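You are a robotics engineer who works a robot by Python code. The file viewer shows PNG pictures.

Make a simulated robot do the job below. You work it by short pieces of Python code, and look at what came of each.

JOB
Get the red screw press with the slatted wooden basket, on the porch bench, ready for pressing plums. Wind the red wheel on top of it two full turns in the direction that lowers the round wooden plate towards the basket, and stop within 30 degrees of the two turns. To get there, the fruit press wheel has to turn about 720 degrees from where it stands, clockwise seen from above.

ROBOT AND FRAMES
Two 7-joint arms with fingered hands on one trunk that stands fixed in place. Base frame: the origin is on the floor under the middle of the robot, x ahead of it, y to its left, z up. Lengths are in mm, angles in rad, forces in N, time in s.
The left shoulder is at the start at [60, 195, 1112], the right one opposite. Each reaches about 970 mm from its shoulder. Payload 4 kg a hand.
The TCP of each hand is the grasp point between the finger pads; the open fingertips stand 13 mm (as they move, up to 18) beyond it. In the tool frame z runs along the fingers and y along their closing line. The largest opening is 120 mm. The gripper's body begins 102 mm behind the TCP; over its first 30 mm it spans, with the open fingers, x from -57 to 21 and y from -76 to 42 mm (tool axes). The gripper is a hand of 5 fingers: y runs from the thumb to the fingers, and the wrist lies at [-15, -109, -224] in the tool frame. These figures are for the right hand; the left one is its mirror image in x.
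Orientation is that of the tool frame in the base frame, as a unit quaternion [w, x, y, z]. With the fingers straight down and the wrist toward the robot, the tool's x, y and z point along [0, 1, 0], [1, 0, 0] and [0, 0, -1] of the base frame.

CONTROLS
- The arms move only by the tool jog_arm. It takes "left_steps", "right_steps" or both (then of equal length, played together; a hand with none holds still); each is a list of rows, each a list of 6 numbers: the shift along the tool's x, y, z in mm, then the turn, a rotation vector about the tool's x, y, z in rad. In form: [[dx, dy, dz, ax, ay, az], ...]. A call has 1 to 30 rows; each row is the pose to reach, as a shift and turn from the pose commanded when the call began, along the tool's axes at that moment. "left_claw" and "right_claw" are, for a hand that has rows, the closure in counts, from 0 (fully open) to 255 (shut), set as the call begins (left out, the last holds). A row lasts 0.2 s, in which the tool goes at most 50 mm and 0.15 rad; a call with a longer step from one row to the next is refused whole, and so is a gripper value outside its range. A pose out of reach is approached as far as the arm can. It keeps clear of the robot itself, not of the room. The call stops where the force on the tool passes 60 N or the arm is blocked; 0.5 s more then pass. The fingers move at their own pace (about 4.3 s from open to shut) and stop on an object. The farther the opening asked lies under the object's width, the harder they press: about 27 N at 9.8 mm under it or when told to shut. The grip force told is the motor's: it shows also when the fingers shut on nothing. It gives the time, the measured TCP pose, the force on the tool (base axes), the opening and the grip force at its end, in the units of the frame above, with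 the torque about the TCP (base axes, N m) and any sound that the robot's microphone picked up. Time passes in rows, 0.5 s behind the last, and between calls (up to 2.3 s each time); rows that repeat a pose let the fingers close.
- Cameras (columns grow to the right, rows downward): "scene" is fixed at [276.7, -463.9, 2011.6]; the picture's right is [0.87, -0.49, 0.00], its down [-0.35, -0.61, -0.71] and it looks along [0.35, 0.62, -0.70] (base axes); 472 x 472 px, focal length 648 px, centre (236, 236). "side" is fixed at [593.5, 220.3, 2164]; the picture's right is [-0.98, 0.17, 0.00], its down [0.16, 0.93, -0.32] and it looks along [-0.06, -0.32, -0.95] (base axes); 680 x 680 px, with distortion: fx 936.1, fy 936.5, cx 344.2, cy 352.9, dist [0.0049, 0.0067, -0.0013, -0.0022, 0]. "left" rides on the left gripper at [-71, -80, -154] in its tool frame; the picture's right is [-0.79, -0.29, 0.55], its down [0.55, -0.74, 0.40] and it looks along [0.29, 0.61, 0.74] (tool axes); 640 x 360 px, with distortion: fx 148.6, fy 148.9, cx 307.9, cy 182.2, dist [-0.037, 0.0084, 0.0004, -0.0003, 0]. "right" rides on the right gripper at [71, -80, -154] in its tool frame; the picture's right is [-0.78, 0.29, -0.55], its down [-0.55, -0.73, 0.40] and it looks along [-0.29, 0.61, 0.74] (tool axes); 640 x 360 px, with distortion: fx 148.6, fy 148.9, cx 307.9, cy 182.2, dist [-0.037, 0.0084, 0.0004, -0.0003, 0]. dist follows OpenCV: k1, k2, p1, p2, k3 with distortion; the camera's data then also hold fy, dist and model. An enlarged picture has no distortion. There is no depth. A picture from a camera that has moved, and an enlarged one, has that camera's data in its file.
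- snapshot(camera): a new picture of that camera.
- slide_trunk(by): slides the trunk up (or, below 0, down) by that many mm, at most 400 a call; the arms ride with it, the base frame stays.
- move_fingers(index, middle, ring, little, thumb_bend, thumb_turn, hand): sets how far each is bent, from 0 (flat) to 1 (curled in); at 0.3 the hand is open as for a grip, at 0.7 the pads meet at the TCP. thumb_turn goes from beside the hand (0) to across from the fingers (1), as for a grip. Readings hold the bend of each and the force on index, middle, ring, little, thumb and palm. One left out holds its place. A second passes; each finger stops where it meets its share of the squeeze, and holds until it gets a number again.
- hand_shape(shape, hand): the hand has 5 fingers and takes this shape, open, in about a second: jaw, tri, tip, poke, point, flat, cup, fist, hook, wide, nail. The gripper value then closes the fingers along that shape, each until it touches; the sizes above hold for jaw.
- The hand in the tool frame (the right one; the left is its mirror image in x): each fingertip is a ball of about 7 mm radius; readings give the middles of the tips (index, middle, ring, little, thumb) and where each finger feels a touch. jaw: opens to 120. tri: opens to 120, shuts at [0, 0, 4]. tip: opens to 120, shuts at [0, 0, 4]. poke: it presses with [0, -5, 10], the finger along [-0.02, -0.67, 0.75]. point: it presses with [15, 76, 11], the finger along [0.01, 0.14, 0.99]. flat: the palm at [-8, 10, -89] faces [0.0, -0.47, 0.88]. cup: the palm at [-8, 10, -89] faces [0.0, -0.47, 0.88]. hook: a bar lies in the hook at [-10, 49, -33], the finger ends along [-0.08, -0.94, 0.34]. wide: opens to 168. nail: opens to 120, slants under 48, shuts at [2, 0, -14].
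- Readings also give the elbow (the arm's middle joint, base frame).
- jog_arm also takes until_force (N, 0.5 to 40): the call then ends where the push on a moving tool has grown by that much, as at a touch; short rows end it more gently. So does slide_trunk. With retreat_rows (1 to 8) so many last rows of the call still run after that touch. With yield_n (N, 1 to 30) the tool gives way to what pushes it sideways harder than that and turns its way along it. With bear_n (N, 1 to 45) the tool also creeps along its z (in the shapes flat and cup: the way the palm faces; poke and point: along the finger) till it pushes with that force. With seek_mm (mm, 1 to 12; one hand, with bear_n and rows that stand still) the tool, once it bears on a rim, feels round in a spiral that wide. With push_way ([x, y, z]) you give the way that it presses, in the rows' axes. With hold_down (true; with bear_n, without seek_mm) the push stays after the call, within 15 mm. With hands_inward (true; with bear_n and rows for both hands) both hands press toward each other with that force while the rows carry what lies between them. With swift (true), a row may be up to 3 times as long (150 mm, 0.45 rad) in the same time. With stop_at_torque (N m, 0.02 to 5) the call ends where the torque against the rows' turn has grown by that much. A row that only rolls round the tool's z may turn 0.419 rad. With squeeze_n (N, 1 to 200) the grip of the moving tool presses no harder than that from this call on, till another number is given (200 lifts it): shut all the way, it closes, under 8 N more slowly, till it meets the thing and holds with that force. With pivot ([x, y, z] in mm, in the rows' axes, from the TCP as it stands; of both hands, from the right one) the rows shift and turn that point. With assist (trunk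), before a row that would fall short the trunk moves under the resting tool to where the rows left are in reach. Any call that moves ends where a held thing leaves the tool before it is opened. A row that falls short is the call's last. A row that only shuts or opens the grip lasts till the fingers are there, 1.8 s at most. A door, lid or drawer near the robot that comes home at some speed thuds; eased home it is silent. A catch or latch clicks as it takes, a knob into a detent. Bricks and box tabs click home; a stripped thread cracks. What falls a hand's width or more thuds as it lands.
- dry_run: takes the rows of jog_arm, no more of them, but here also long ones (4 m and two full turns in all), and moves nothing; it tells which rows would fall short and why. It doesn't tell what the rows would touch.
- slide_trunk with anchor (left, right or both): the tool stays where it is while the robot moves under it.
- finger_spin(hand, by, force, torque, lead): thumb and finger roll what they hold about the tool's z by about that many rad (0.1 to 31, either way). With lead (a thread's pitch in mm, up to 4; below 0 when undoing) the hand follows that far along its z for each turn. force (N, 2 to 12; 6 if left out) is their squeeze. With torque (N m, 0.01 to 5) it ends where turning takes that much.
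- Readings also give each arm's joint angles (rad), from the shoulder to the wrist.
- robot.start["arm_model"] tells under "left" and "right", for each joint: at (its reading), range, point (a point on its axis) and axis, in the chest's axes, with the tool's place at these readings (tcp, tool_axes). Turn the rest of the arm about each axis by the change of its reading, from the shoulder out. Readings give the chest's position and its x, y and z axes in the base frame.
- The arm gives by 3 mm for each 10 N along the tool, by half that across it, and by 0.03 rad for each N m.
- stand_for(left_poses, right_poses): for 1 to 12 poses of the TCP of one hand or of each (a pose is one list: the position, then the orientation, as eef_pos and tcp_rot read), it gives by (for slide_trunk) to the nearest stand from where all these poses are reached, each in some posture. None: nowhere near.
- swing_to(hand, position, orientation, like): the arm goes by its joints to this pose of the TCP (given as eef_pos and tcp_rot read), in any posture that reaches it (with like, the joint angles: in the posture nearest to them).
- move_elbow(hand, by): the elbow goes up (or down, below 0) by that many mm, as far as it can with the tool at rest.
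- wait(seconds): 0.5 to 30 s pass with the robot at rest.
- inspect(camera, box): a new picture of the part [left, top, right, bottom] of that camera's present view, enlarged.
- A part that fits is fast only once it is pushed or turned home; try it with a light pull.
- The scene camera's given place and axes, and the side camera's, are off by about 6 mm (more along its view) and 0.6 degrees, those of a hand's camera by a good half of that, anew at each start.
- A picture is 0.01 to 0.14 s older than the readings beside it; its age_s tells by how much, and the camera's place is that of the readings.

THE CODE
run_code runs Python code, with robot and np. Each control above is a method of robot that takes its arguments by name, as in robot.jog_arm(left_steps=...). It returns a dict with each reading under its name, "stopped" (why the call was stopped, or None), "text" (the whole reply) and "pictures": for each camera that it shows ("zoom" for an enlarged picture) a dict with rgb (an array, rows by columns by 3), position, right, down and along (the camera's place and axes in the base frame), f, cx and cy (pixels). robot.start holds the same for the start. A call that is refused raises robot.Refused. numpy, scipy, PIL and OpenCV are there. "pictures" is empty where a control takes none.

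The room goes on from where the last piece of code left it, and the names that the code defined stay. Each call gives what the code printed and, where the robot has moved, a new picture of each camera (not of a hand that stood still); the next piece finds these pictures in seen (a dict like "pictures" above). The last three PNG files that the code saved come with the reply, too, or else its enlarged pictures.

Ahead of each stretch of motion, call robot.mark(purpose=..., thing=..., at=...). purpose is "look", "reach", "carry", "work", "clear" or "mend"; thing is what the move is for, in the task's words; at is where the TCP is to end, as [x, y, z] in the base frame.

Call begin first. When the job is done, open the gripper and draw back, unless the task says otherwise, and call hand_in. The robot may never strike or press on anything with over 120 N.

Request:
begin()

```text
The code runs in /workdir/runs/start0.
time: 0.0
left_eef_pos: [380.8, 162.2, 1437.2]
left_tcp_rot: [0.0, 0.707, 0.707, 0.0]
left_ft_force: [-0.4, -0.3, -0.1]
left_ft_torque: [0.01, 0.0, 0.01]
left_gripper_width: 119.7
left_grasp_force: 0.0
left_shape: jaw
left_bend: [0.3, 0.3, 0.3, 0.3, 0.3, 0.97]
left_finger forces: [0.1, 0.1, 0.0, 0.0, 0.0, 0.0]
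left_fingertips: [[-5.5, 67.1, 5.5], [11.2, 66.5, 5.7], [27.9, 68.1, 0.4], [43.0, 68.9, -18.1], [-0.3, -66.8, 2.4]]
left_joint angles: [-0.466, -0.213, 0.363, 1.534, -0.606, 1.553, 0.644]
left_elbow: [19.8, 319.2, 1441.8]
right_eef_pos: [396.4, -114.1, 1437.7]
right_tcp_rot: [-0.001, 0.708, 0.706, 0.0]
right_ft_force: [0.7, 0.0, -0.1]
right_ft_torque: [0.03, 0.0, 0.0]
right_gripper_width: 119.8
right_grasp_force: 0.1
right_shape: jaw
right_bend: [0.3, 0.3, 0.3, 0.3, 0.3, 0.97]
right_finger forces: [0.0, 0.0, 0.0, 0.1, 0.1, 0.1]
right_fingertips: [[6.6, 66.7, 5.6], [-10.7, 66.2, 5.0], [-28.0, 68.3, 0.1], [-43.0, 68.9, -17.4], [0.3, -67.4, 2.8]]
right_joint angles: [-0.599, -0.11, 0.335, 1.499, -0.667, 1.569, 0.756]
right_elbow: [53.1, -310.5, 1445.1]
trunk travel left (down, up): [-534.0, 56.0]
chest position: [1.6, 0.4, 1110.8]
chest axes: [[1.0, 0.0004, -0.0005], [-0.0004, 1.0, -0.0001], [0.0005, 0.0001, 1.0]]
at 0 s; pictures: scene, right, left, side
```

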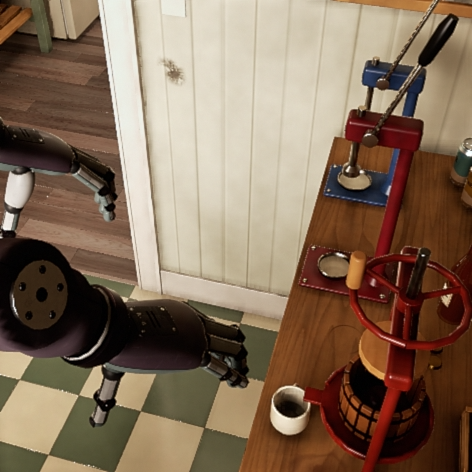

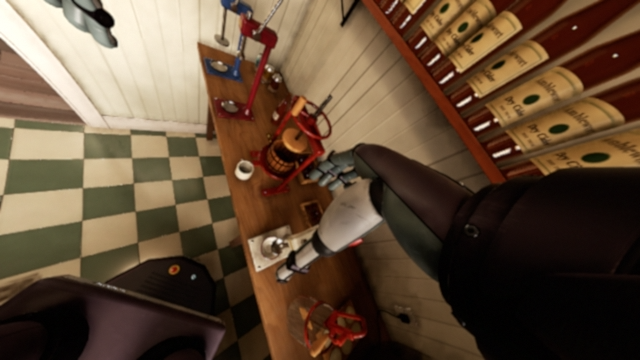

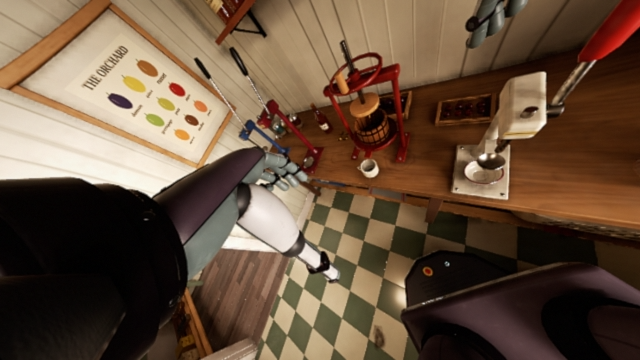

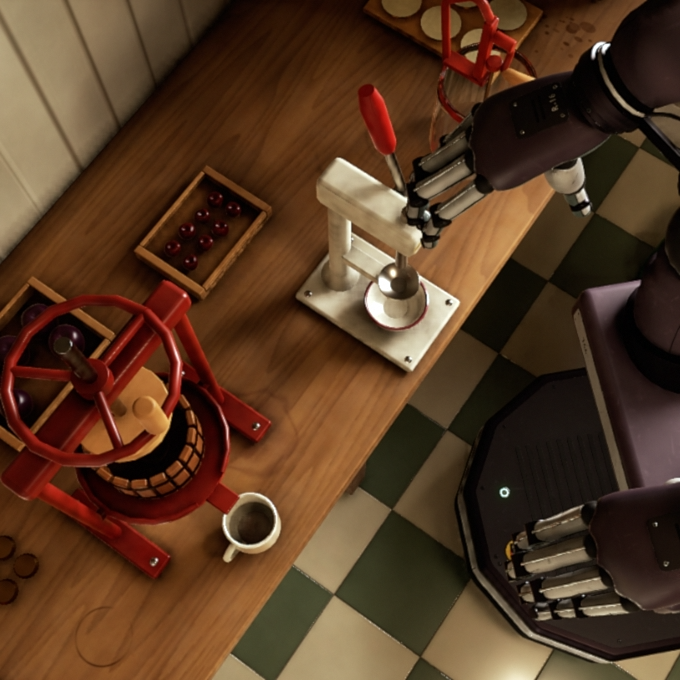

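```python
print(robot.start.keys())
for k,v in robot.start['pictures'].items():
    print(k,{a:b for a,b in v.items() if a!='rgb'})
print(robot.start['arm_model'])
z1=robot.inspect(camera='scene',box=[330,220,472,362])
z2=robot.inspect(camera='side',box=[0,280,200,480])
print(z1['text']); 
for z in (z1,z2): print({a:b for a,b in z['pictures']['zoom'].items() if a!='rgb'}, z['pictures']['zoom']['rgb'].shape)
```

```text
dict_keys(['stopped', 'text', 'time', 'left_eef_pos', 'left_tcp_rot', 'left_ft_force', 'left_ft_torque', 'left_gripper_width', 'left_grasp_force', 'left_shape', 'left_bend', 'left_finger forces', 'left_fingertips', 'left_joint angles', 'left_elbow', 'right_eef_pos', 'right_tcp_rot', 'right_ft_force', 'right_ft_torque', 'right_gripper_width', 'right_grasp_force', 'right_shape', 'right_bend', 'right_finger forces', 'right_fingertips', 'right_joint angles', 'right_elbow', 'trunk travel left (down, up)', 'chest position', 'chest axes', 'pictures', 'arm_model'])
scene {'position': array([ 276.7, -463.9, 2011.6]), 'right': array([ 0.8708, -0.4916,  0.    ]), 'down': array([-0.3451, -0.6114, -0.7121]), 'along': array([ 0.3501,  0.6201, -0.702 ]), 'f': 648.4, 'cx': 236.0, 'cy': 236.0, 'age_s': 0.02}
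right {'position': array([ 316.8,  -44.4, 1590.8]), 'right': array([ 0.2899, -0.785 ,  0.5475]), 'down': array([-0.735 , -0.549 , -0.3979]), 'along': array([ 0.613 , -0.287 , -0.7362]), 'f': 148.6, 'cx': 307.9, 'cy': 182.2, 'fy': 148.9, 'dist': array([-0.037 ,  0.0084,  0.0004, -0.0003,  0.    ]), 'model': 'radial', 'age_s': 0.018}
left {'position': array([ 300.8,   91.4, 1590. ]), 'right': array([-0.2909, -0.7847, -0.5474]), 'down': array([-0.7353,  0.5494, -0.3968]), 'along': array([ 0.6121,  0.2871, -0.7368]), 'f': 148.6, 'cx': 307.9, 'cy': 182.2, 'fy': 148.9, 'dist': array([-0.037 ,  0.0084,  0.0004, -0.0003,  0.    ]), 'model': 'radial', 'age_s': 0.031}
side {'position': array([ 593.5,  220.3, 2164. ]), 'right': array([-0.985 ,  0.1725,  0.    ]), 'down': array([ 0.1633,  0.9322, -0.3232]), 'along': array([-0.0558, -0.3183, -0.9463]), 'f': 936.1, 'cx': 344.2, 'cy': 352.9, 'fy': 936.5, 'dist': array([ 0.0049,  0.0067, -0.0013, -0.0022,  0.    ]), 'model': 'radial', 'age_s': 0.044}
{'left': {'at': [-0.46635, -0.2131, 0.36373, 1.53467, -0.60545, 1.55352, 0.64455], 'range': [[-2.25147, 2.25147], [-1.46608, 2.05949], [-2.56563, 2.56563], [0.03491, 2.56563], [-2.86234, 2.86234], [-2.00713, 2.00713], [-3.00197, 3.00197]], 'point': [[59.5, 137.6, -155.8], [59.5, 194.5, 0.3], [39.4, 239.4, 93.9], [17.4, 320.8, 328.7], [82.8, 269.6, 414.3], [269.9, 177.0, 550.2], [312.1, 177.0, 494.3]], 'axis': [[-0.0005, 0.3428, 0.9394], [0.4498, 0.8391, -0.306], [0.1894, -0.4244, -0.8855], [0.7309, 0.6631, -0.1615], [-0.6485, 0.6009, -0.4674], [0.4798, 0.7993, 0.3619], [-0.6021, 0.0, 0.7984]], 'slides': [False, False, False, False, False, False, False], 'tcp': [378.6, 162.0, 326.6], 'tool_axes': [[0.0001, 1.0, 0.0001], [1.0, -0.0001, 0.0004], [0.0004, 0.0001, -1.0]]}, 'right': {'at': [-0.59847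, -0.10961, 0.33423, 1.49889, -0.66741, 1.56835, 0.75573], 'range': [[-2.25147, 2.25147], [-1.46608, 2.05949], [-2.56563, 2.56563], [0.03491, 2.56563], [-2.86234, 2.86234], [-2.00713, 2.00713], [-3.00197, 3.00197]], 'point': [[59.5, -137.7, -155.8], [59.5, -194.8, 0.3], [49.9, -236.9, 96.7], [49.7, -308.3, 335.8], [110.7, -247.6, 418.5], [286.3, -129.9, 550.2], [328.5, -129.9, 494.3]], 'axis': [[0.0005, 0.343, -0.9394], [-0.5635, 0.7761, 0.2831], [-0.0908, -0.3988, 0.9125], [-0.8017, 0.5728, 0.1706], [0.5827, 0.6856, 0.4364], [-0.5474, 0.728, -0.4129], [0.6022, 0.0, -0.7984]], 'slides': [False, False, False, False, False, False, False], 'tcp': [395.0, -114.9, 326.6], 'tool_axes': [[0.0002, 1.0, 0.0001], [1.0, -0.0002, 0.0005], [0.0005, 0.0001, -1.0]]}}
3.32 times; it has an f, cx and cy of its own
{'position': array([ 276.7, -463.9, 2011.6]), 'right': array([ 0.8708, -0.4916,  0.    ]), 'down': array([-0.3451, -0.6114, -0.7121]), 'along': array([ 0.3501,  0.6201, -0.702 ]), 'f': 2155.3, 'cx': -312.5, 'cy': 53.2, 'age_s': 0.02} (472, 472, 3)
{'position': array([ 593.5,  220.3, 2164. ]), 'right': array([-0.985 ,  0.1725,  0.    ]), 'down': array([ 0.1633,  0.9322, -0.3232]), 'along': array([-0.0558, -0.3183, -0.9463]), 'f': 3185.7, 'cx': 1168.8, 'cy': 247.6, 'age_s': 0.044} (680, 680, 3)
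at 0 s; pictures: 002_zoom.png, 003_zoom.png
```

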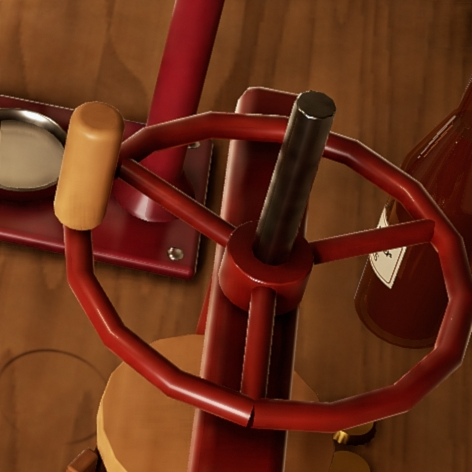

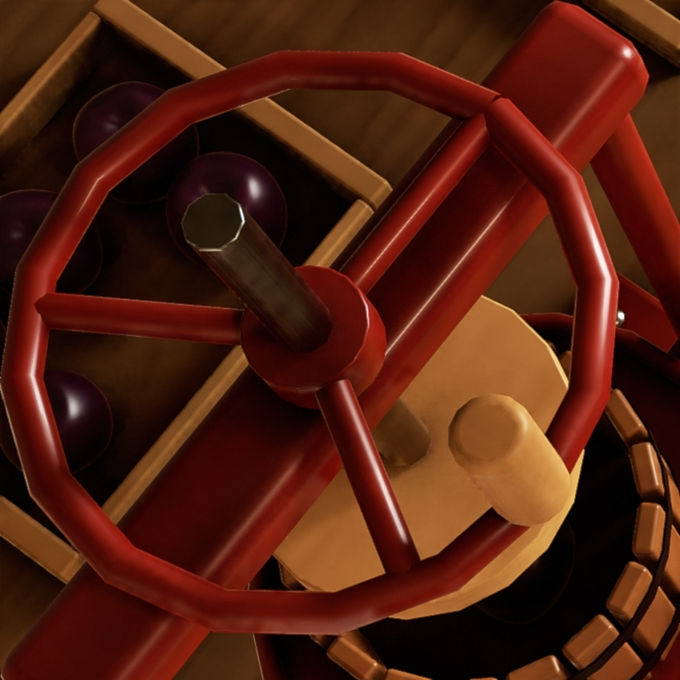

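```python
import cv2
from PIL import Image
from scipy.spatial.transform import Rotation as Rot
Z1=z1['pictures']['zoom'];Z2=z2['pictures']['zoom']
def ray(c,u,v):
    if 'dist' in c and c['dist'] is not None:
        K=np.array([[c['f'],0,c['cx']],[0,c.get('fy',c['f']),c['cy']],[0,0,1]])
        x,y=cv2.undistortPoints(np.array([[[u,v]]],float),K,np.array(c['dist'])).ravel()
    else:
        x=(u-c['cx'])/c['f'];y=(v-c['cy'])/c.get('fy',c['f'])
    d=x*np.array(c['right'])+y*np.array(c['down'])+np.array(c['along'])
    return np.array(c['position']),d/np.linalg.norm(d)
def proj(c,P):
    P=np.atleast_2d(P)-np.array(c['position'])
    Q=np.stack([P@c['right'],P@c['down'],P@c['along']],1)
    K=np.array([[c['f'],0,c['cx']],[0,c.get('fy',c['f']),c['cy']],[0,0,1]])
    d=np.array(c['dist']) if c.get('dist') is not None else np.zeros(5)
    return cv2.projectPoints(Q.astype(float),np.zeros(3),np.zeros(3),K,d)[0].reshape(-1,2)
def tri(*rs):
    A=np.zeros((3,3));b=np.zeros(3)
    for o,d in rs:
        M=np.eye(3)-np.outer(d,d);A+=M;b+=M@o
    p=np.linalg.solve(A,b)
    return p,[round(float(np.linalg.norm(np.cross(p-o,d))),1) for o,d in rs]
def onz(c,u,v,z):
    o,d=ray(c,u,v);return o+d*(z-o[2])/d[2]
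np.set_printoptions(precision=3,suppress=True)
for n,a,b in [('screwtop',(316,104),(212,222)),('knobtop',(98,115),(487,428)),('hubtop',(270,252),(303,325)),('seam',(252,412),(497,108)),('spoke2',(444,231),(35,309)),('spoke3',(117,165),(410,585)),('knobbot',(80,210),(533,487))]:
    print(n,tri(ray(Z1,*a),ray(Z2,*b)))
z3=robot.inspect(camera='left',box=[310,30,430,150])
z4=robot.inspect(camera='right',box=[240,80,360,200])
z5=robot.inspect(camera='scene',box=[325,235,405,315])
```

```text
screwtop (array([ 779.92 ,  -78.353, 1410.784]), [4.5, 4.5])
knobtop (array([ 722.215,  -22.078, 1382.795]), [4.8, 4.8])
hubtop (array([ 779.045,  -78.673, 1322.857]), [5.3, 5.3])
seam (array([ 721.05 , -136.04 , 1318.377]), [4.3, 4.3])
spoke2 (array([ 856.155, -100.432, 1313.742]), [3.6, 3.6])
spoke3 (array([ 758.758,   -2.8  , 1314.934]), [5.0, 5.0])
knobbot (array([ 721.991,  -21.958, 1324.426]), [4.3, 4.3])
at 0 s; pictures: 004_zoom.png, 005_zoom.png, 006_zoom.png
```

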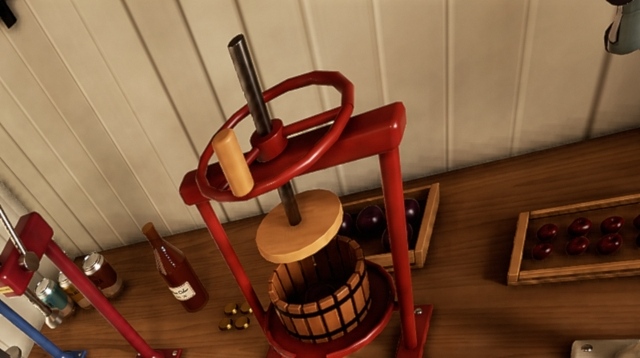

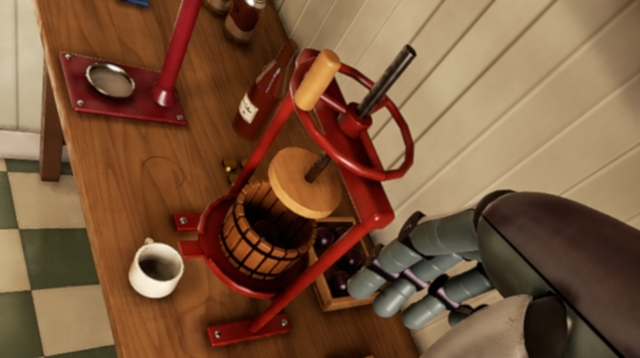

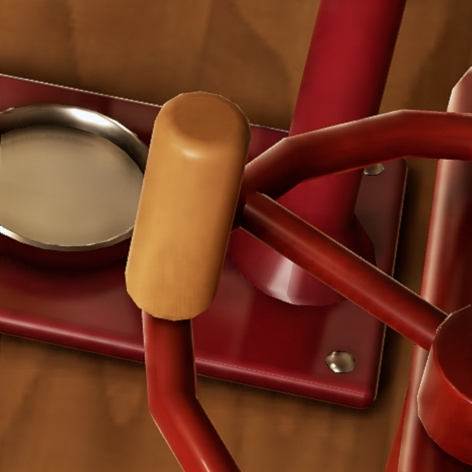

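```python
Z3=z3['pictures']['zoom'];Z4=z4['pictures']['zoom']
pts={'screwtop':[(316,104),(212,222),(236,39),(409,50)],'knobtop':[(98,113),(487,428),(222,135),(331,57)],'hubtop':[(270,252),(303,325),(266,132),(358,114)]}
for n,l in pts.items():
    rs=[ray(c,*p) for c,p in zip((Z1,Z2,Z3,Z4),l)]
    print(n,tri(*rs),tri(*rs[2:]),tri(rs[0],*rs[2:]),tri(*rs[1:]))
# widths
def dist(c,P): return (np.array(P)-c['position'])@c['along']
print('knob dia',57*dist(Z1,[722,-22,1355])/Z1['f'], 87*dist(Z2,[722,-22,1355])/Z2['f'])
print('screw dia',40*dist(Z1,[780,-78,1410])/Z1['f'])
a=robot.inspect(camera='left',box=[150,0,470,180])
b=robot.inspect(camera='right',box=[280,0,640,200])
```

```text
screwtop (array([ 781.136,  -77.48 , 1409.155]), [4.5, 4.9, 4.1, 2.9]) (array([ 802.872,  -81.239, 1400.751]), [2.0, 2.0]) (array([ 777.759,  -76.143, 1409.668]), [1.6, 3.6, 4.2]) (array([ 785.398,  -79.129, 1407.758]), [3.1, 4.4, 1.9])
knobtop (array([ 723.508,  -21.165, 1380.635]), [4.9, 5.0, 4.8, 3.9]) (array([ 749.768,  -23.526, 1366.914]), [1.8, 1.8]) (array([ 720.225,  -20.021, 1381.473]), [1.7, 4.2, 5.4]) (array([ 728.087,  -22.871, 1378.074]), [3.2, 5.2, 2.4])
hubtop (array([ 780.426,  -77.213, 1321.745]), [5.4, 5.6, 4.9, 3.3]) (array([ 806.673,  -81.312, 1307.292]), [2.0, 2.0]) (array([ 777.028,  -75.681, 1322.625]), [2.9, 4.2, 4.9]) (array([ 785.082,  -78.761, 1319.877]), [3.8, 5.2, 2.1])
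knob dia 23.55993617593838 22.817406733214053
screw dia 15.549113719667792
at 0 s; pictures: 007_zoom.png, 008_zoom.png
```

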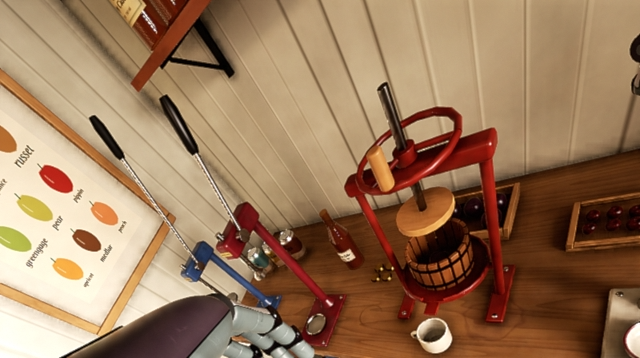

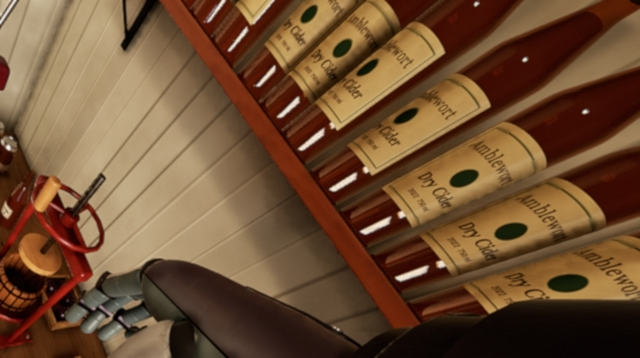

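```python
P0=robot.start['pictures']
S,D,L,Rr=P0['scene'],P0['side'],P0['left'],P0['right']
print('lever grip low',tri(ray(D,387,150),ray(L,588,57)))
print('white base corner',tri(ray(D,411,370),ray(L,452,192),ray(Rr,256,271)))
print('white head front',tri(ray(D,411,240),ray(L,520,128)))
for z in (1400,1450,1500,1550): print('lever top if z',z,onz(D,367,90,z))
a=robot.inspect(camera='scene',box=[70,270,260,460])
b=robot.inspect(camera='side',box=[340,40,620,320])
c=robot.inspect(camera='scene',box=[0,110,140,250])
```

```text
lever grip low (array([ 456.949, -304.001, 1255.817]), [7.0, 7.0])
white base corner (array([ 409.821, -189.518,  890.917]), [28.8, 50.4, 78.7])
white head front (array([ 435.757, -233.572, 1175.501]), [2.0, 2.0])
lever top if z 1400 [ 481.257 -293.435 1400.   ]
lever top if z 1450 [ 488.603 -259.814 1450.   ]
lever top if z 1500 [ 495.948 -226.192 1500.   ]
lever top if z 1550 [ 503.294 -192.571 1550.   ]
at 0 s; pictures: 009_zoom.png, 010_zoom.png, 011_zoom.png
```

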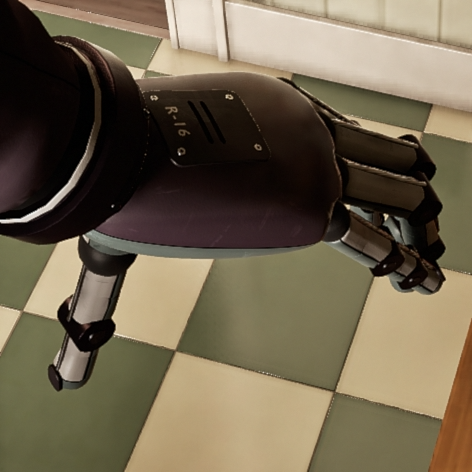

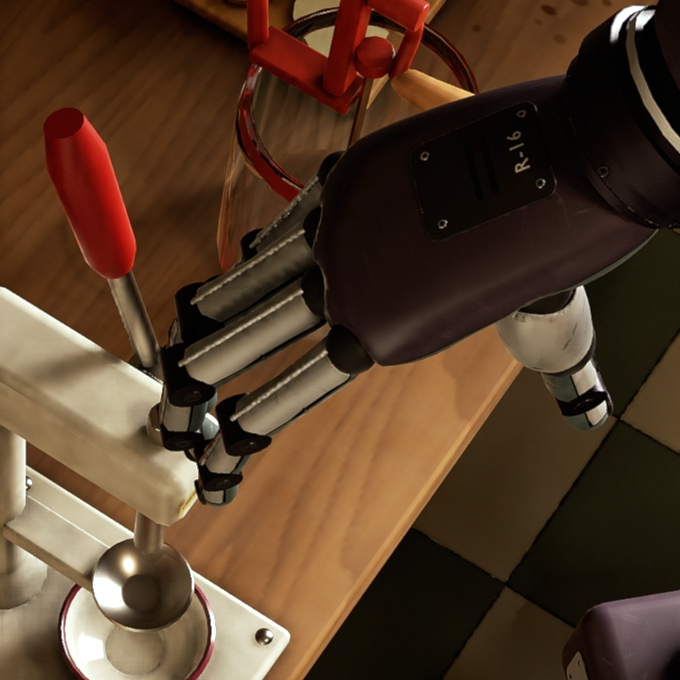

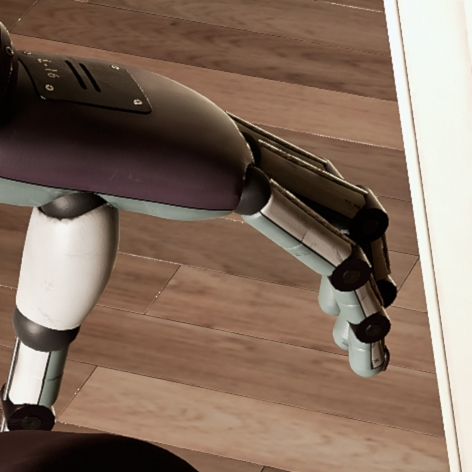

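```python
def RM(q): return Rot.from_quat([q[1],q[2],q[3],q[0]]).as_matrix()
def QQ(R):
    q=Rot.from_matrix(R).as_quat();return [float(q[3]),float(q[0]),float(q[1]),float(q[2])]
st=robot.start
pl,Rl=np.array(st['left_eef_pos']),RM(st['left_tcp_rot'])
pr,Rr0=np.array(st['right_eef_pos']),RM(st['right_tcp_rot'])
C=c['pictures']['zoom'];A=a['pictures']['zoom'];B=b['pictures']['zoom']
def ony(c,u,v,y):
    o,d=ray(c,u,v);return o+d*(y-o[1])/d[1]
for n,p in dict(mcp=(255,190),pip=(350,275),dip=(370,325),tip=(367,358),thb=(75,205),thmcp=(42,328),thip=(25,415),palm=(160,213)).items():
    print(n,Rl.T@(ony(C,*p,154)-pl))
tl=pl+np.array(st['left_fingertips'])@Rl.T; tr=pr+np.array(st['right_fingertips'])@Rr0.T
def draw(cam,P,name,r=3,extra=None):
    im=np.ascontiguousarray(cam['rgb']).copy()
    for u,v in proj(cam,P):
        if abs(u)<5000 and abs(v)<5000: cv2.circle(im,(int(round(u)),int(round(v))),r,(0,255,0),-1)
    Image.fromarray(im).save(name)
draw(C,tl,'c.png');draw(A,tr,'a.png');draw(B,tr,'b.png')
def Rtool(t,yaw=0):
    R0=np.array([[0,1,0],[1,0,0],[0,0,-1.]]).T
    return Rot.from_euler('z',yaw,degrees=True).as_matrix()@Rot.from_euler('y',-t,degrees=True).as_matrix()@R0
for t in (0,10,15,20,25,30):
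    r=robot.stand_for(right_poses=[[859,-65,1368]+QQ(Rtool(t,0))])
    print(t,r['text'][:300])
```

```text
mcp [ -8.2    27.374 -95.67 ]
pip [ -8.2    54.959 -44.876]
dip [ -8.2    58.972 -18.187]
tip [-8.2   55.487 -2.68 ]
thb [  -8.2    -32.529 -112.68 ]
thmcp [ -8.2   -54.802 -67.112]
thip [ -8.2   -69.447 -32.05 ]
palm [ -8.2    -6.177 -98.733]
0 by: None
10 by: None
15 by: None
20 by: None
25 by: None
30 by: None
at 0 s; pictures: scene, side, c.png, a.png, b.png
```

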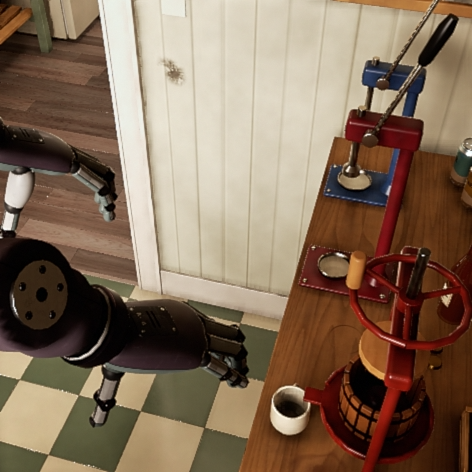

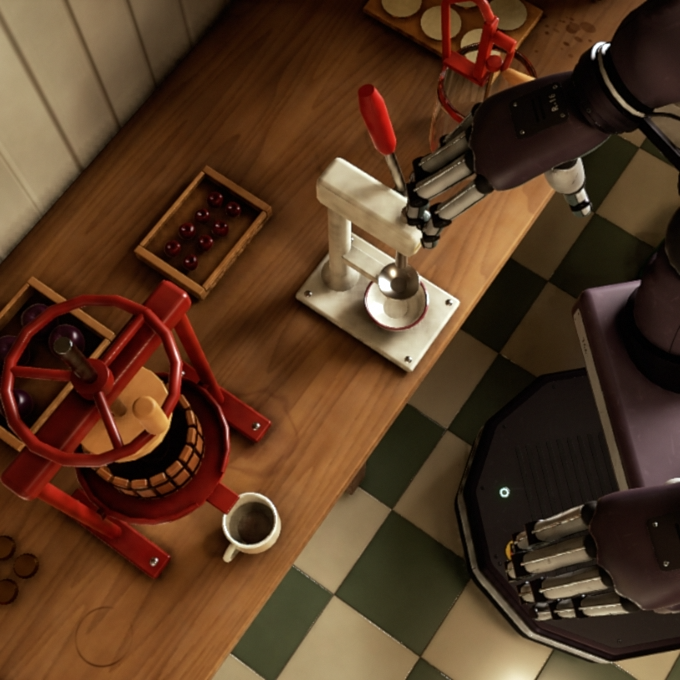

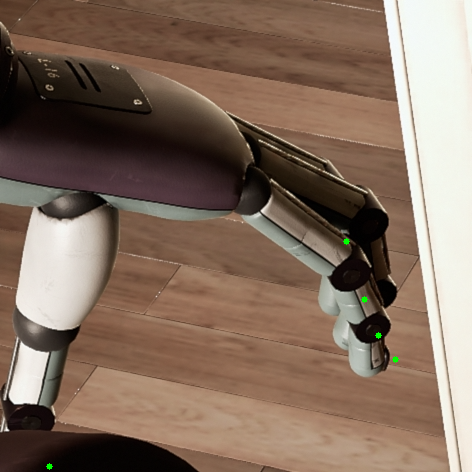

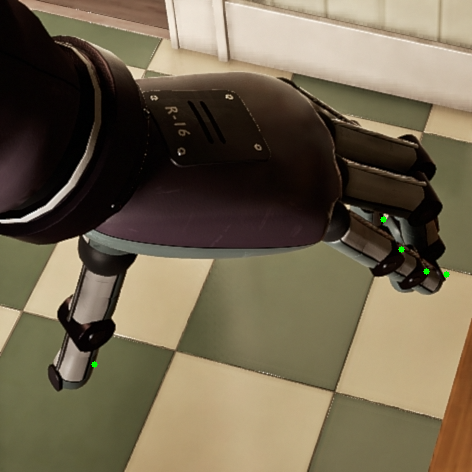

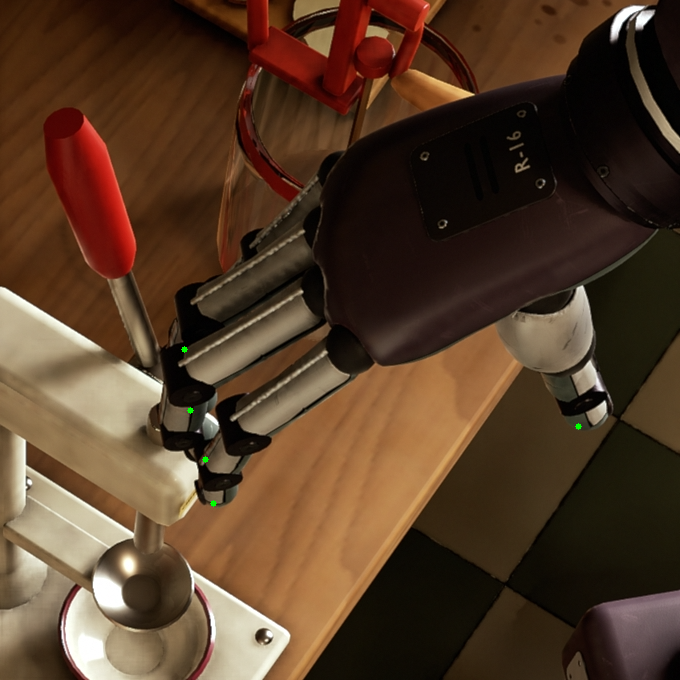

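```python
Cw=np.array([789,-80.])
def tipb(b):
    a=np.radians(20.4-41*(b-0.3)/0.4);return np.array([6,37+86*np.sin(a),-75.5+86*np.cos(a)])
for t in (35,40,45):
    print('grip',t,robot.stand_for(right_poses=[[868,-67,1368]+QQ(Rtool(t,0))])['text'][:200])
for yaw in (-10,5,20):
  for t,bb in ((20,.4),(25,.45),(30,.5),(35,.55),(40,.6)):
    R=Rtool(t,yaw)
    poses=[]
    for ang in range(9,369,45):
        tip=np.array([*(Cw+80*np.array([np.cos(np.radians(ang)),np.sin(np.radians(ang))])),1355])
        poses.append([float(x) for x in tip-R@tipb(bb)]+QQ(R))
    print(yaw,t,bb,robot.stand_for(right_poses=poses)['text'][:200])
```

```text
grip 35 by: None
grip 40 by: None
grip 45 by: 0.0
-10 20 0.4 by: None
-10 25 0.45 by: None
-10 30 0.5 by: None
-10 35 0.55 by: 0.0
-10 40 0.6 by: 0.0
5 20 0.4 by: None
5 25 0.45 by: None
5 30 0.5 by: 0.0
5 35 0.55 by: 0.0
5 40 0.6 by: 0.0
20 20 0.4 by: None
20 25 0.45 by: None
20 30 0.5 by: None
20 35 0.55 by: 0.0
20 40 0.6 by: 0.0
at 0 s; pictures: scene, side
```

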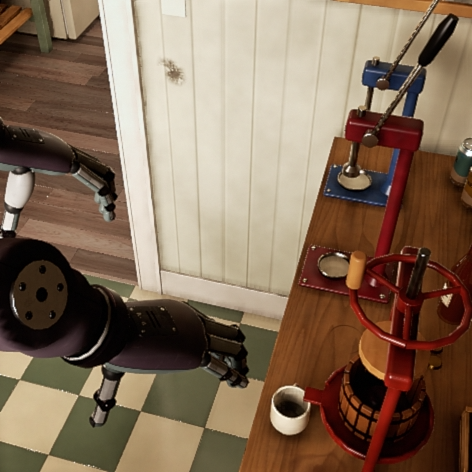

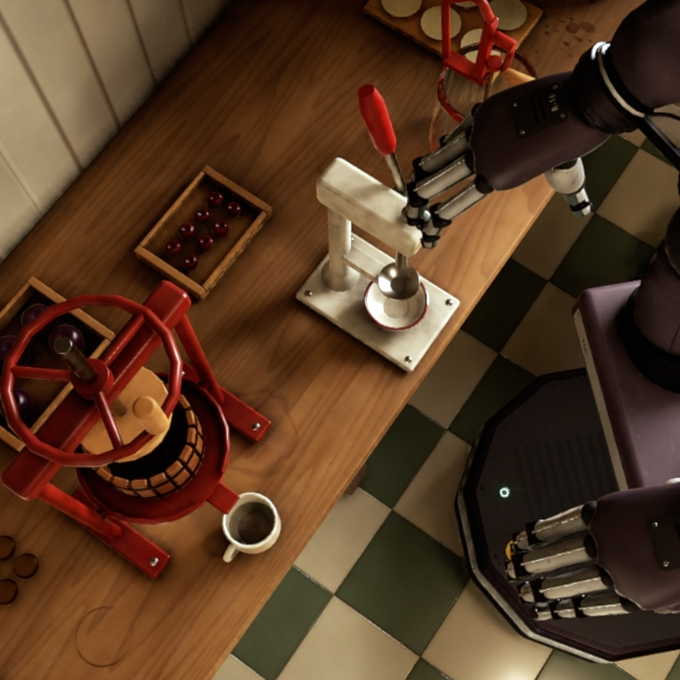

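```python
R=Rtool(30,5)
tip0=np.array([*(Cw+80*np.array([np.cos(np.radians(160)),np.sin(np.radians(160))])),1358])
goal=tip0-R@tipb(.52)
robot.mark(purpose='reach',thing='knob of the red wheel',at=[float(x) for x in goal])
r=robot.move_fingers(index=0.52,middle=0.03,ring=0.03,little=0.03,thumb_bend=0.0,thumb_turn=0.0,hand='right')
print(r['text'])
a=robot.inspect(camera='scene',box=[70,250,290,470])
b=robot.inspect(camera='side',box=[340,60,620,340])
c=robot.inspect(camera='left',box=[400,0,640,135])
```

```text
time: 2.5
left_eef_pos: [380.4, 161.8, 1437.5]
left_tcp_rot: [0.0, 0.707, 0.707, -0.001]
left_ft_force: [0.6, 0.1, -0.1]
left_mean force: [0.03, 0.12, -0.14]
left_ft_torque: [0.03, 0.0, 0.02]
left_gripper_width: 119.7
left_grasp_force: 0.1
left_shape: jaw
left_bend: [0.3, 0.3, 0.3, 0.3, 0.3, 0.97]
left_finger forces: [0.1, 0.1, 0.1, 0.0, 0.1, 0.0]
left_fingertips: [[-5.5, 67.1, 5.5], [11.2, 66.5, 5.7], [27.9, 68.1, 0.4], [43.0, 68.9, -18.1], [-0.3, -66.8, 2.4]]
left_joint angles: [-0.466, -0.209, 0.365, 1.532, -0.606, 1.555, 0.646]
left_elbow: [18.4, 321.8, 1440.9]
right_eef_pos: [397.6, -115.0, 1436.9]
right_tcp_rot: [-0.001, 0.708, 0.706, -0.001]
right_ft_force: [-0.9, -0.5, 0.0]
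right_mean force: [0.14, 0.25, -0.13]
right_ft_torque: [0.02, 0.0, 0.01]
right_gripper_width: 123.3
right_grasp_force: 0.0
right_shape: fingers
right_bend: [0.52, 0.03, 0.03, 0.0, 0.0, 0.55]
right_finger forces: [0.0, 0.1, 0.0, 0.0, 0.0, 0.1]
right_fingertips: [[6.5, 34.3, 4.9], [-10.4, 122.0, -13.6], [-32.6, 114.7, -21.0], [-56.6, 93.5, -40.0], [73.6, -81.0, -29.4]]
right_joint angles: [-0.599, -0.108, 0.333, 1.496, -0.667, 1.571, 0.752]
right_elbow: [51.1, -305.5, 1448.3]
trunk travel left (down, up): [-534.0, 56.0]
chest position: [0.3, -0.3, 1111.5]
chest axes: [[1.0, 0.0, -0.0005], [0.0, 1.0, -0.0001], [0.0005, 0.0001, 1.0]]
at 2 s; pictures: scene, right, side, 039_zoom.png, 040_zoom.png, 041_zoom.png
```

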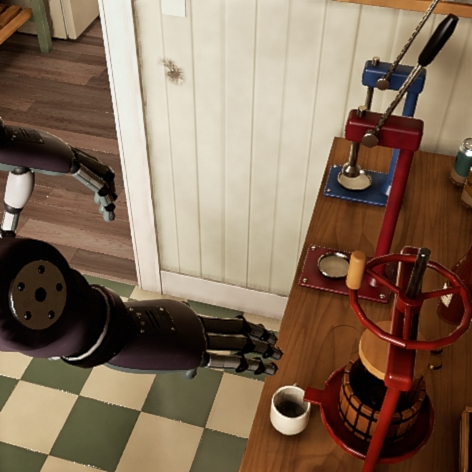

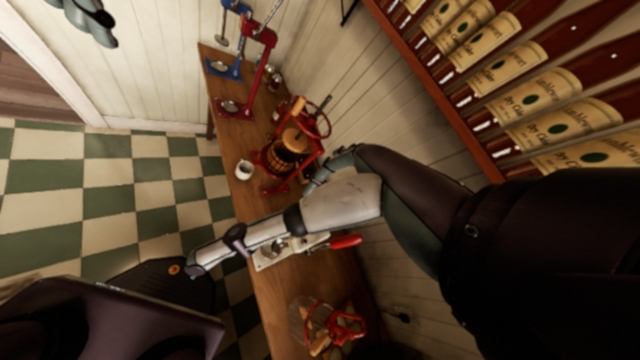

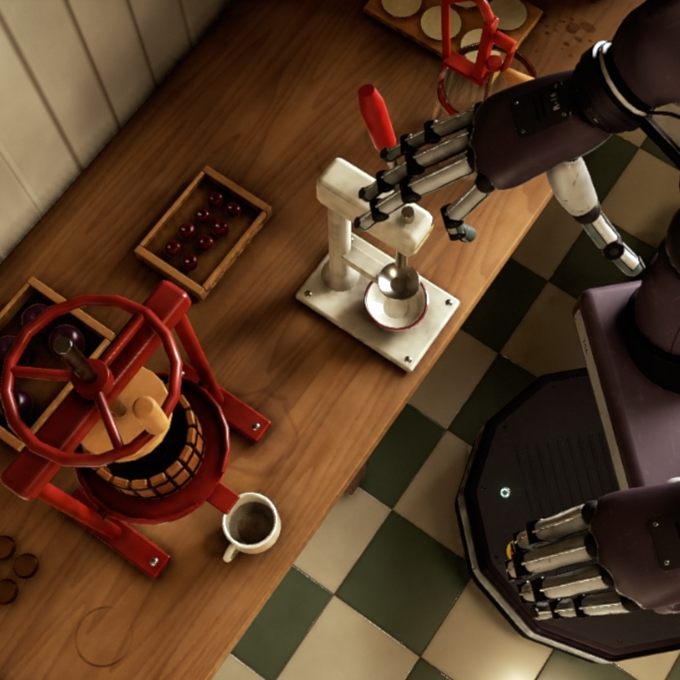

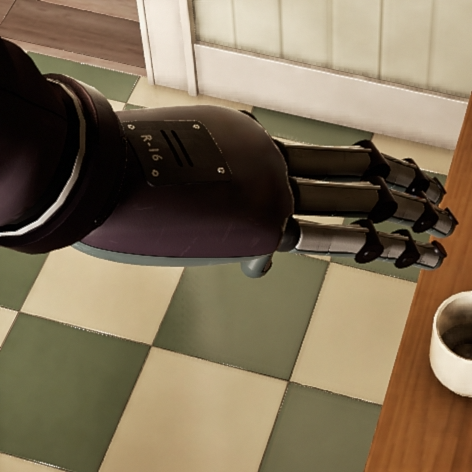

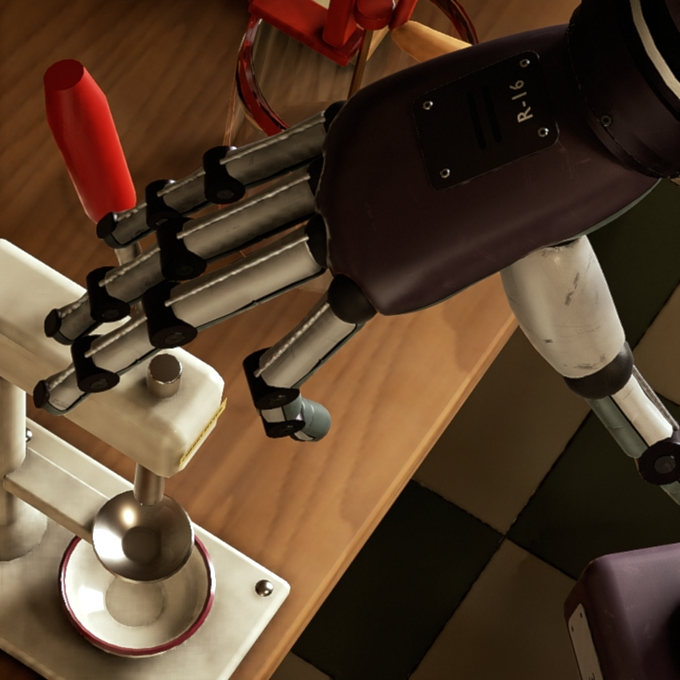

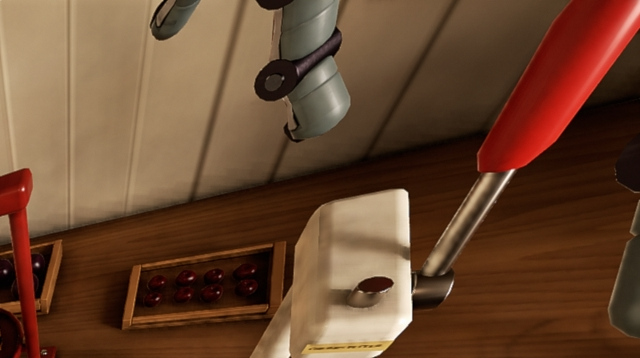

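```python
def show(r,keys=('eef_pos','tcp_rot','ft_force','mean force','ft_torque','bend','finger forces','fingertips','joint angles','elbow')):
    print('t',r.get('time'),'stopped',r.get('stopped'))
    for k in keys:
        if 'right_'+k in r: print('  ',k,r['right_'+k])
    for l in r['text'].split('\n'):
        if not l.startswith(('left_','time','chest axes')) and not any(l.startswith('right_'+k) for k in ('eef_pos','tcp_rot','ft_force','mean force','ft_torque','bend','finger forces','fingertips','joint angles','elbow','shape','grasp_force','gripper_width')): print('  |',l)
r=robot.slide_trunk(by=50)
show(r)
a=robot.inspect(camera='scene',box=[40,220,290,470])
b=robot.inspect(camera='side',box=[340,20,640,320])
```

```text
t 3.9 stopped None
   eef_pos [396.6, -114.7, 1488.1]
   tcp_rot [-0.001, 0.708, 0.706, -0.001]
   ft_force [-0.1, 0.6, -0.6]
   ft_torque [0.01, 0.01, 0.02]
   bend [0.52, 0.03, 0.03, 0.03, 0.09, 0.23]
   finger forces [0.1, 0.1, 0.0, 0.0, 0.1, 0.0]
   fingertips [[6.5, 34.3, 4.9], [-10.7, 122.6, -14.7], [-32.6, 114.7, -21.0], [-55.2, 92.5, -36.7], [111.0, -63.7, -67.1]]
   joint angles [-0.593, -0.108, 0.339, 1.497, -0.667, 1.569, 0.754]
   elbow [49.8, -307.5, 1500.9]
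  | trunk travel left (down, up): [-584.0, 6.0]
  | chest position: [1.4, -0.4, 1162.0]
at 4 s; pictures: scene, right, left, side, 044_zoom.png, 045_zoom.png
```

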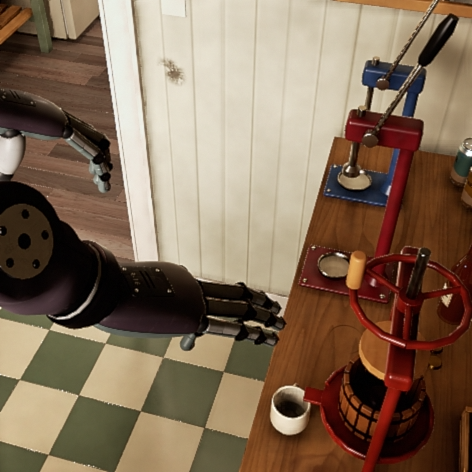

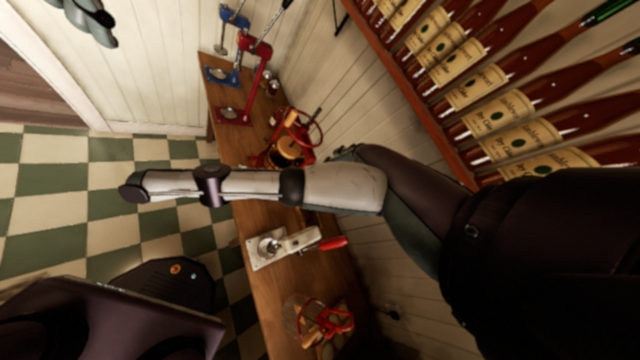

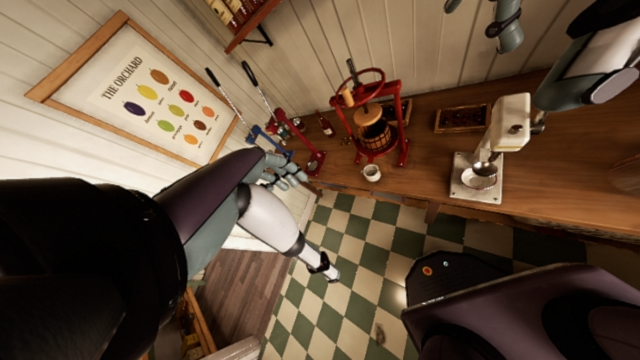

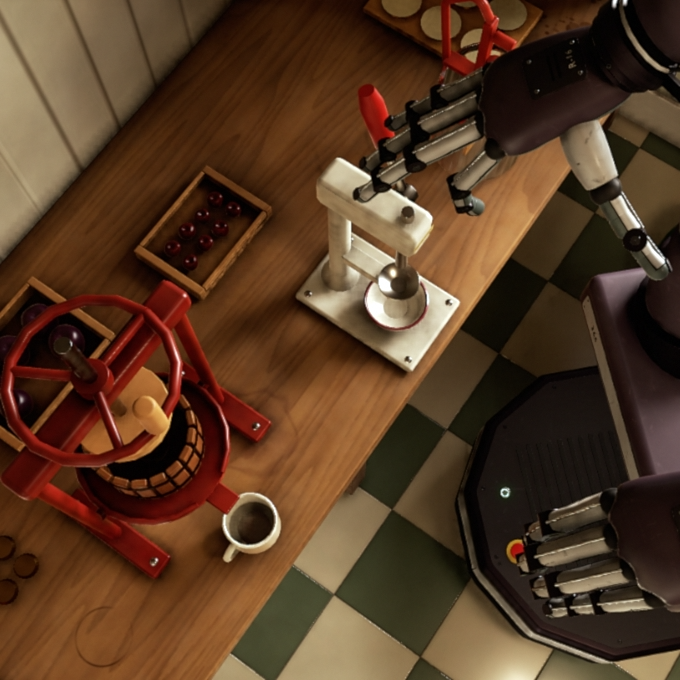

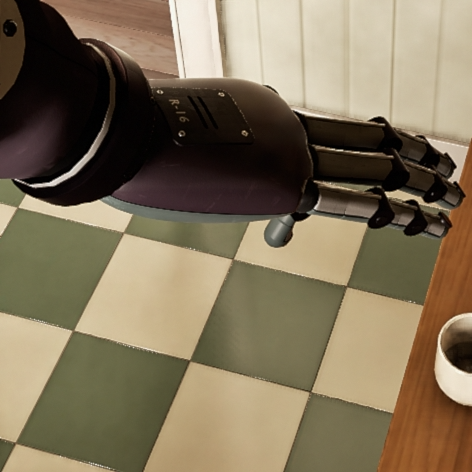

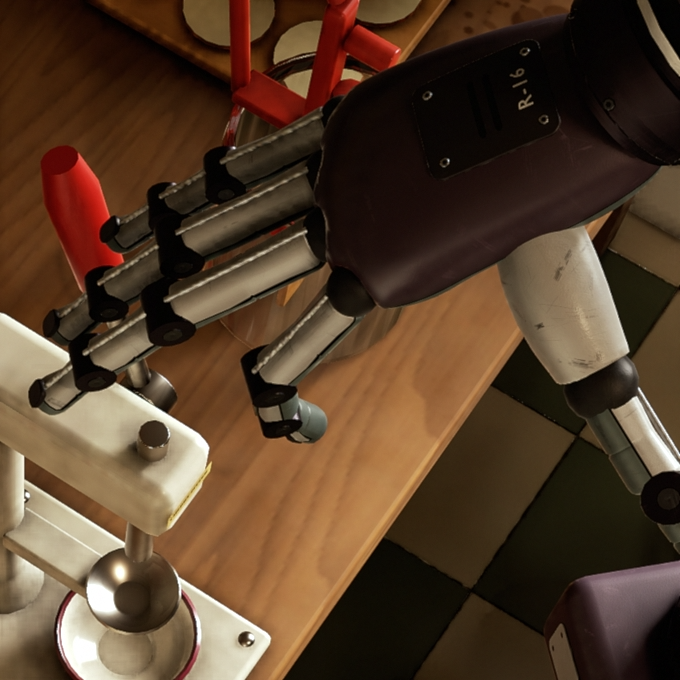

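```python
seen1=dict(seen)
R1=seen['right'];L1=seen['left']
print('shelf corner',tri(ray(L,219,44),ray(L1,228,53)))
# shelf front edge: two planes from the right camera at two heights
def plane(c,p,q):
    o,d1=ray(c,*p);_,d2=ray(c,*q);n=np.cross(d1,d2);n/=np.linalg.norm(n);return n,n@o
n1,e1=plane(Rr,(364,2),(492,182));n2,e2=plane(R1,(340,2),(470,190))
for z in (1550,1600,1650,1700):
    print(z,onz(Rr,364,2,z),onz(Rr,492,182,z),onz(R1,340,2,z),onz(R1,470,190,z))
o,d=ray(L1,228,53);print('corner on planes',o+d*(e1-n1@o)/(n1@d),o+d*(e2-n2@o)/(n2@d))
za=robot.inspect(camera='right',box=[200,70,420,240])
zb=robot.inspect(camera='left',box=[400,0,640,135])
zc=robot.inspect(camera='left',box=[310,50,420,130])
def rows_to(p0,R0,poses):
    out=[]
    for p,Rm in poses:
        out.append([float(x) for x in np.r_[R0.T@(p-p0),Rot.from_matrix(R0.T@Rm).as_rotvec()]])
    return out
p0=np.array(r['right_eef_pos']);R0=RM(r['right_tcp_rot'])
TIP=np.array(r['right_fingertips'][0])
def tippos(ang,z=1358,rad=80): return np.array([*(Cw+rad*np.array([np.cos(np.radians(ang)),np.sin(np.radians(ang))])),z])
for t in (24,27,30,33):
    R=Rtool(t,5)
    poses=[(tippos(160,1420)-R@TIP,R)]+[(tippos(a_)-R@TIP,R) for a_ in range(160,-210,-15)]
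    print(t,robot.dry_run(right_steps=rows_to(p0,R0,poses))['text'][:600])
```

```text
shelf corner (array([1440.504,  275.378, 1577.792]), [1.9, 1.9])
1550 [3963.027  168.163 1550.   ] [ 1697.854 -1858.44   1550.   ] [1591.153  135.867 1550.   ] [ 898.569 -823.294 1550.   ]
1600 [-505.388  -92.331 1600.   ] [   5.386  364.648 1600.   ] [ 893.804   37.362 1600.   ] [ 580.096 -397.094 1600.   ]
1650 [-4973.804  -352.825  1650.   ] [-1687.082  2587.736  1650.   ] [ 196.456  -61.143 1650.   ] [ 261.623   29.106 1650.   ]
1700 [-9442.219  -613.319  1700.   ] [-3379.55   4810.824  1700.   ] [-500.892 -159.648 1700.   ] [ -56.851  455.307 1700.   ]
corner on planes [1359.15   260.434 1582.402] [ 932.675  192.139 1605.82 ]
24 every row is in reach
right fingertips at the last pose, as now bent (base frame): [[714.0, -53.0, 1359.0], [788.0, -63.0, 1413.0], [780.0, -86.0, 1415.0], [755.0, -110.0, 1421.0], [587.0, 41.0, 1385.0]]
27 every row is in reach
right fingertips at the last pose, as now bent (base frame): [[714.0, -53.0, 1359.0], [785.0, -63.0, 1417.0], [777.0, -86.0, 1419.0], [752.0, -111.0, 1422.0], [585.0, 41.0, 1379.0]]
30 every row is in reach
right fingertips at the last pose, as now bent (base frame): [[714.0, -53.0, 1359.0], [782.0, -64.0, 1421.0], [774.0, -86.0, 1422.0], [748.0, -111.0, 1424.0], [584.0, 41.0, 1373.0]]
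33 every row is in reach
right fingertips at the last pose, as now bent (base frame): [[714.0, -53.0, 1359.0], [779.0, -64.0, 1424.0], [771.0, -87.0, 1425.0], [745.0, -111.0, 1425.0], [584.0, 41.0, 1367.0]]
at 4 s; pictures: scene, side, 047_zoom.png, 048_zoom.png, 049_zoom.png
```

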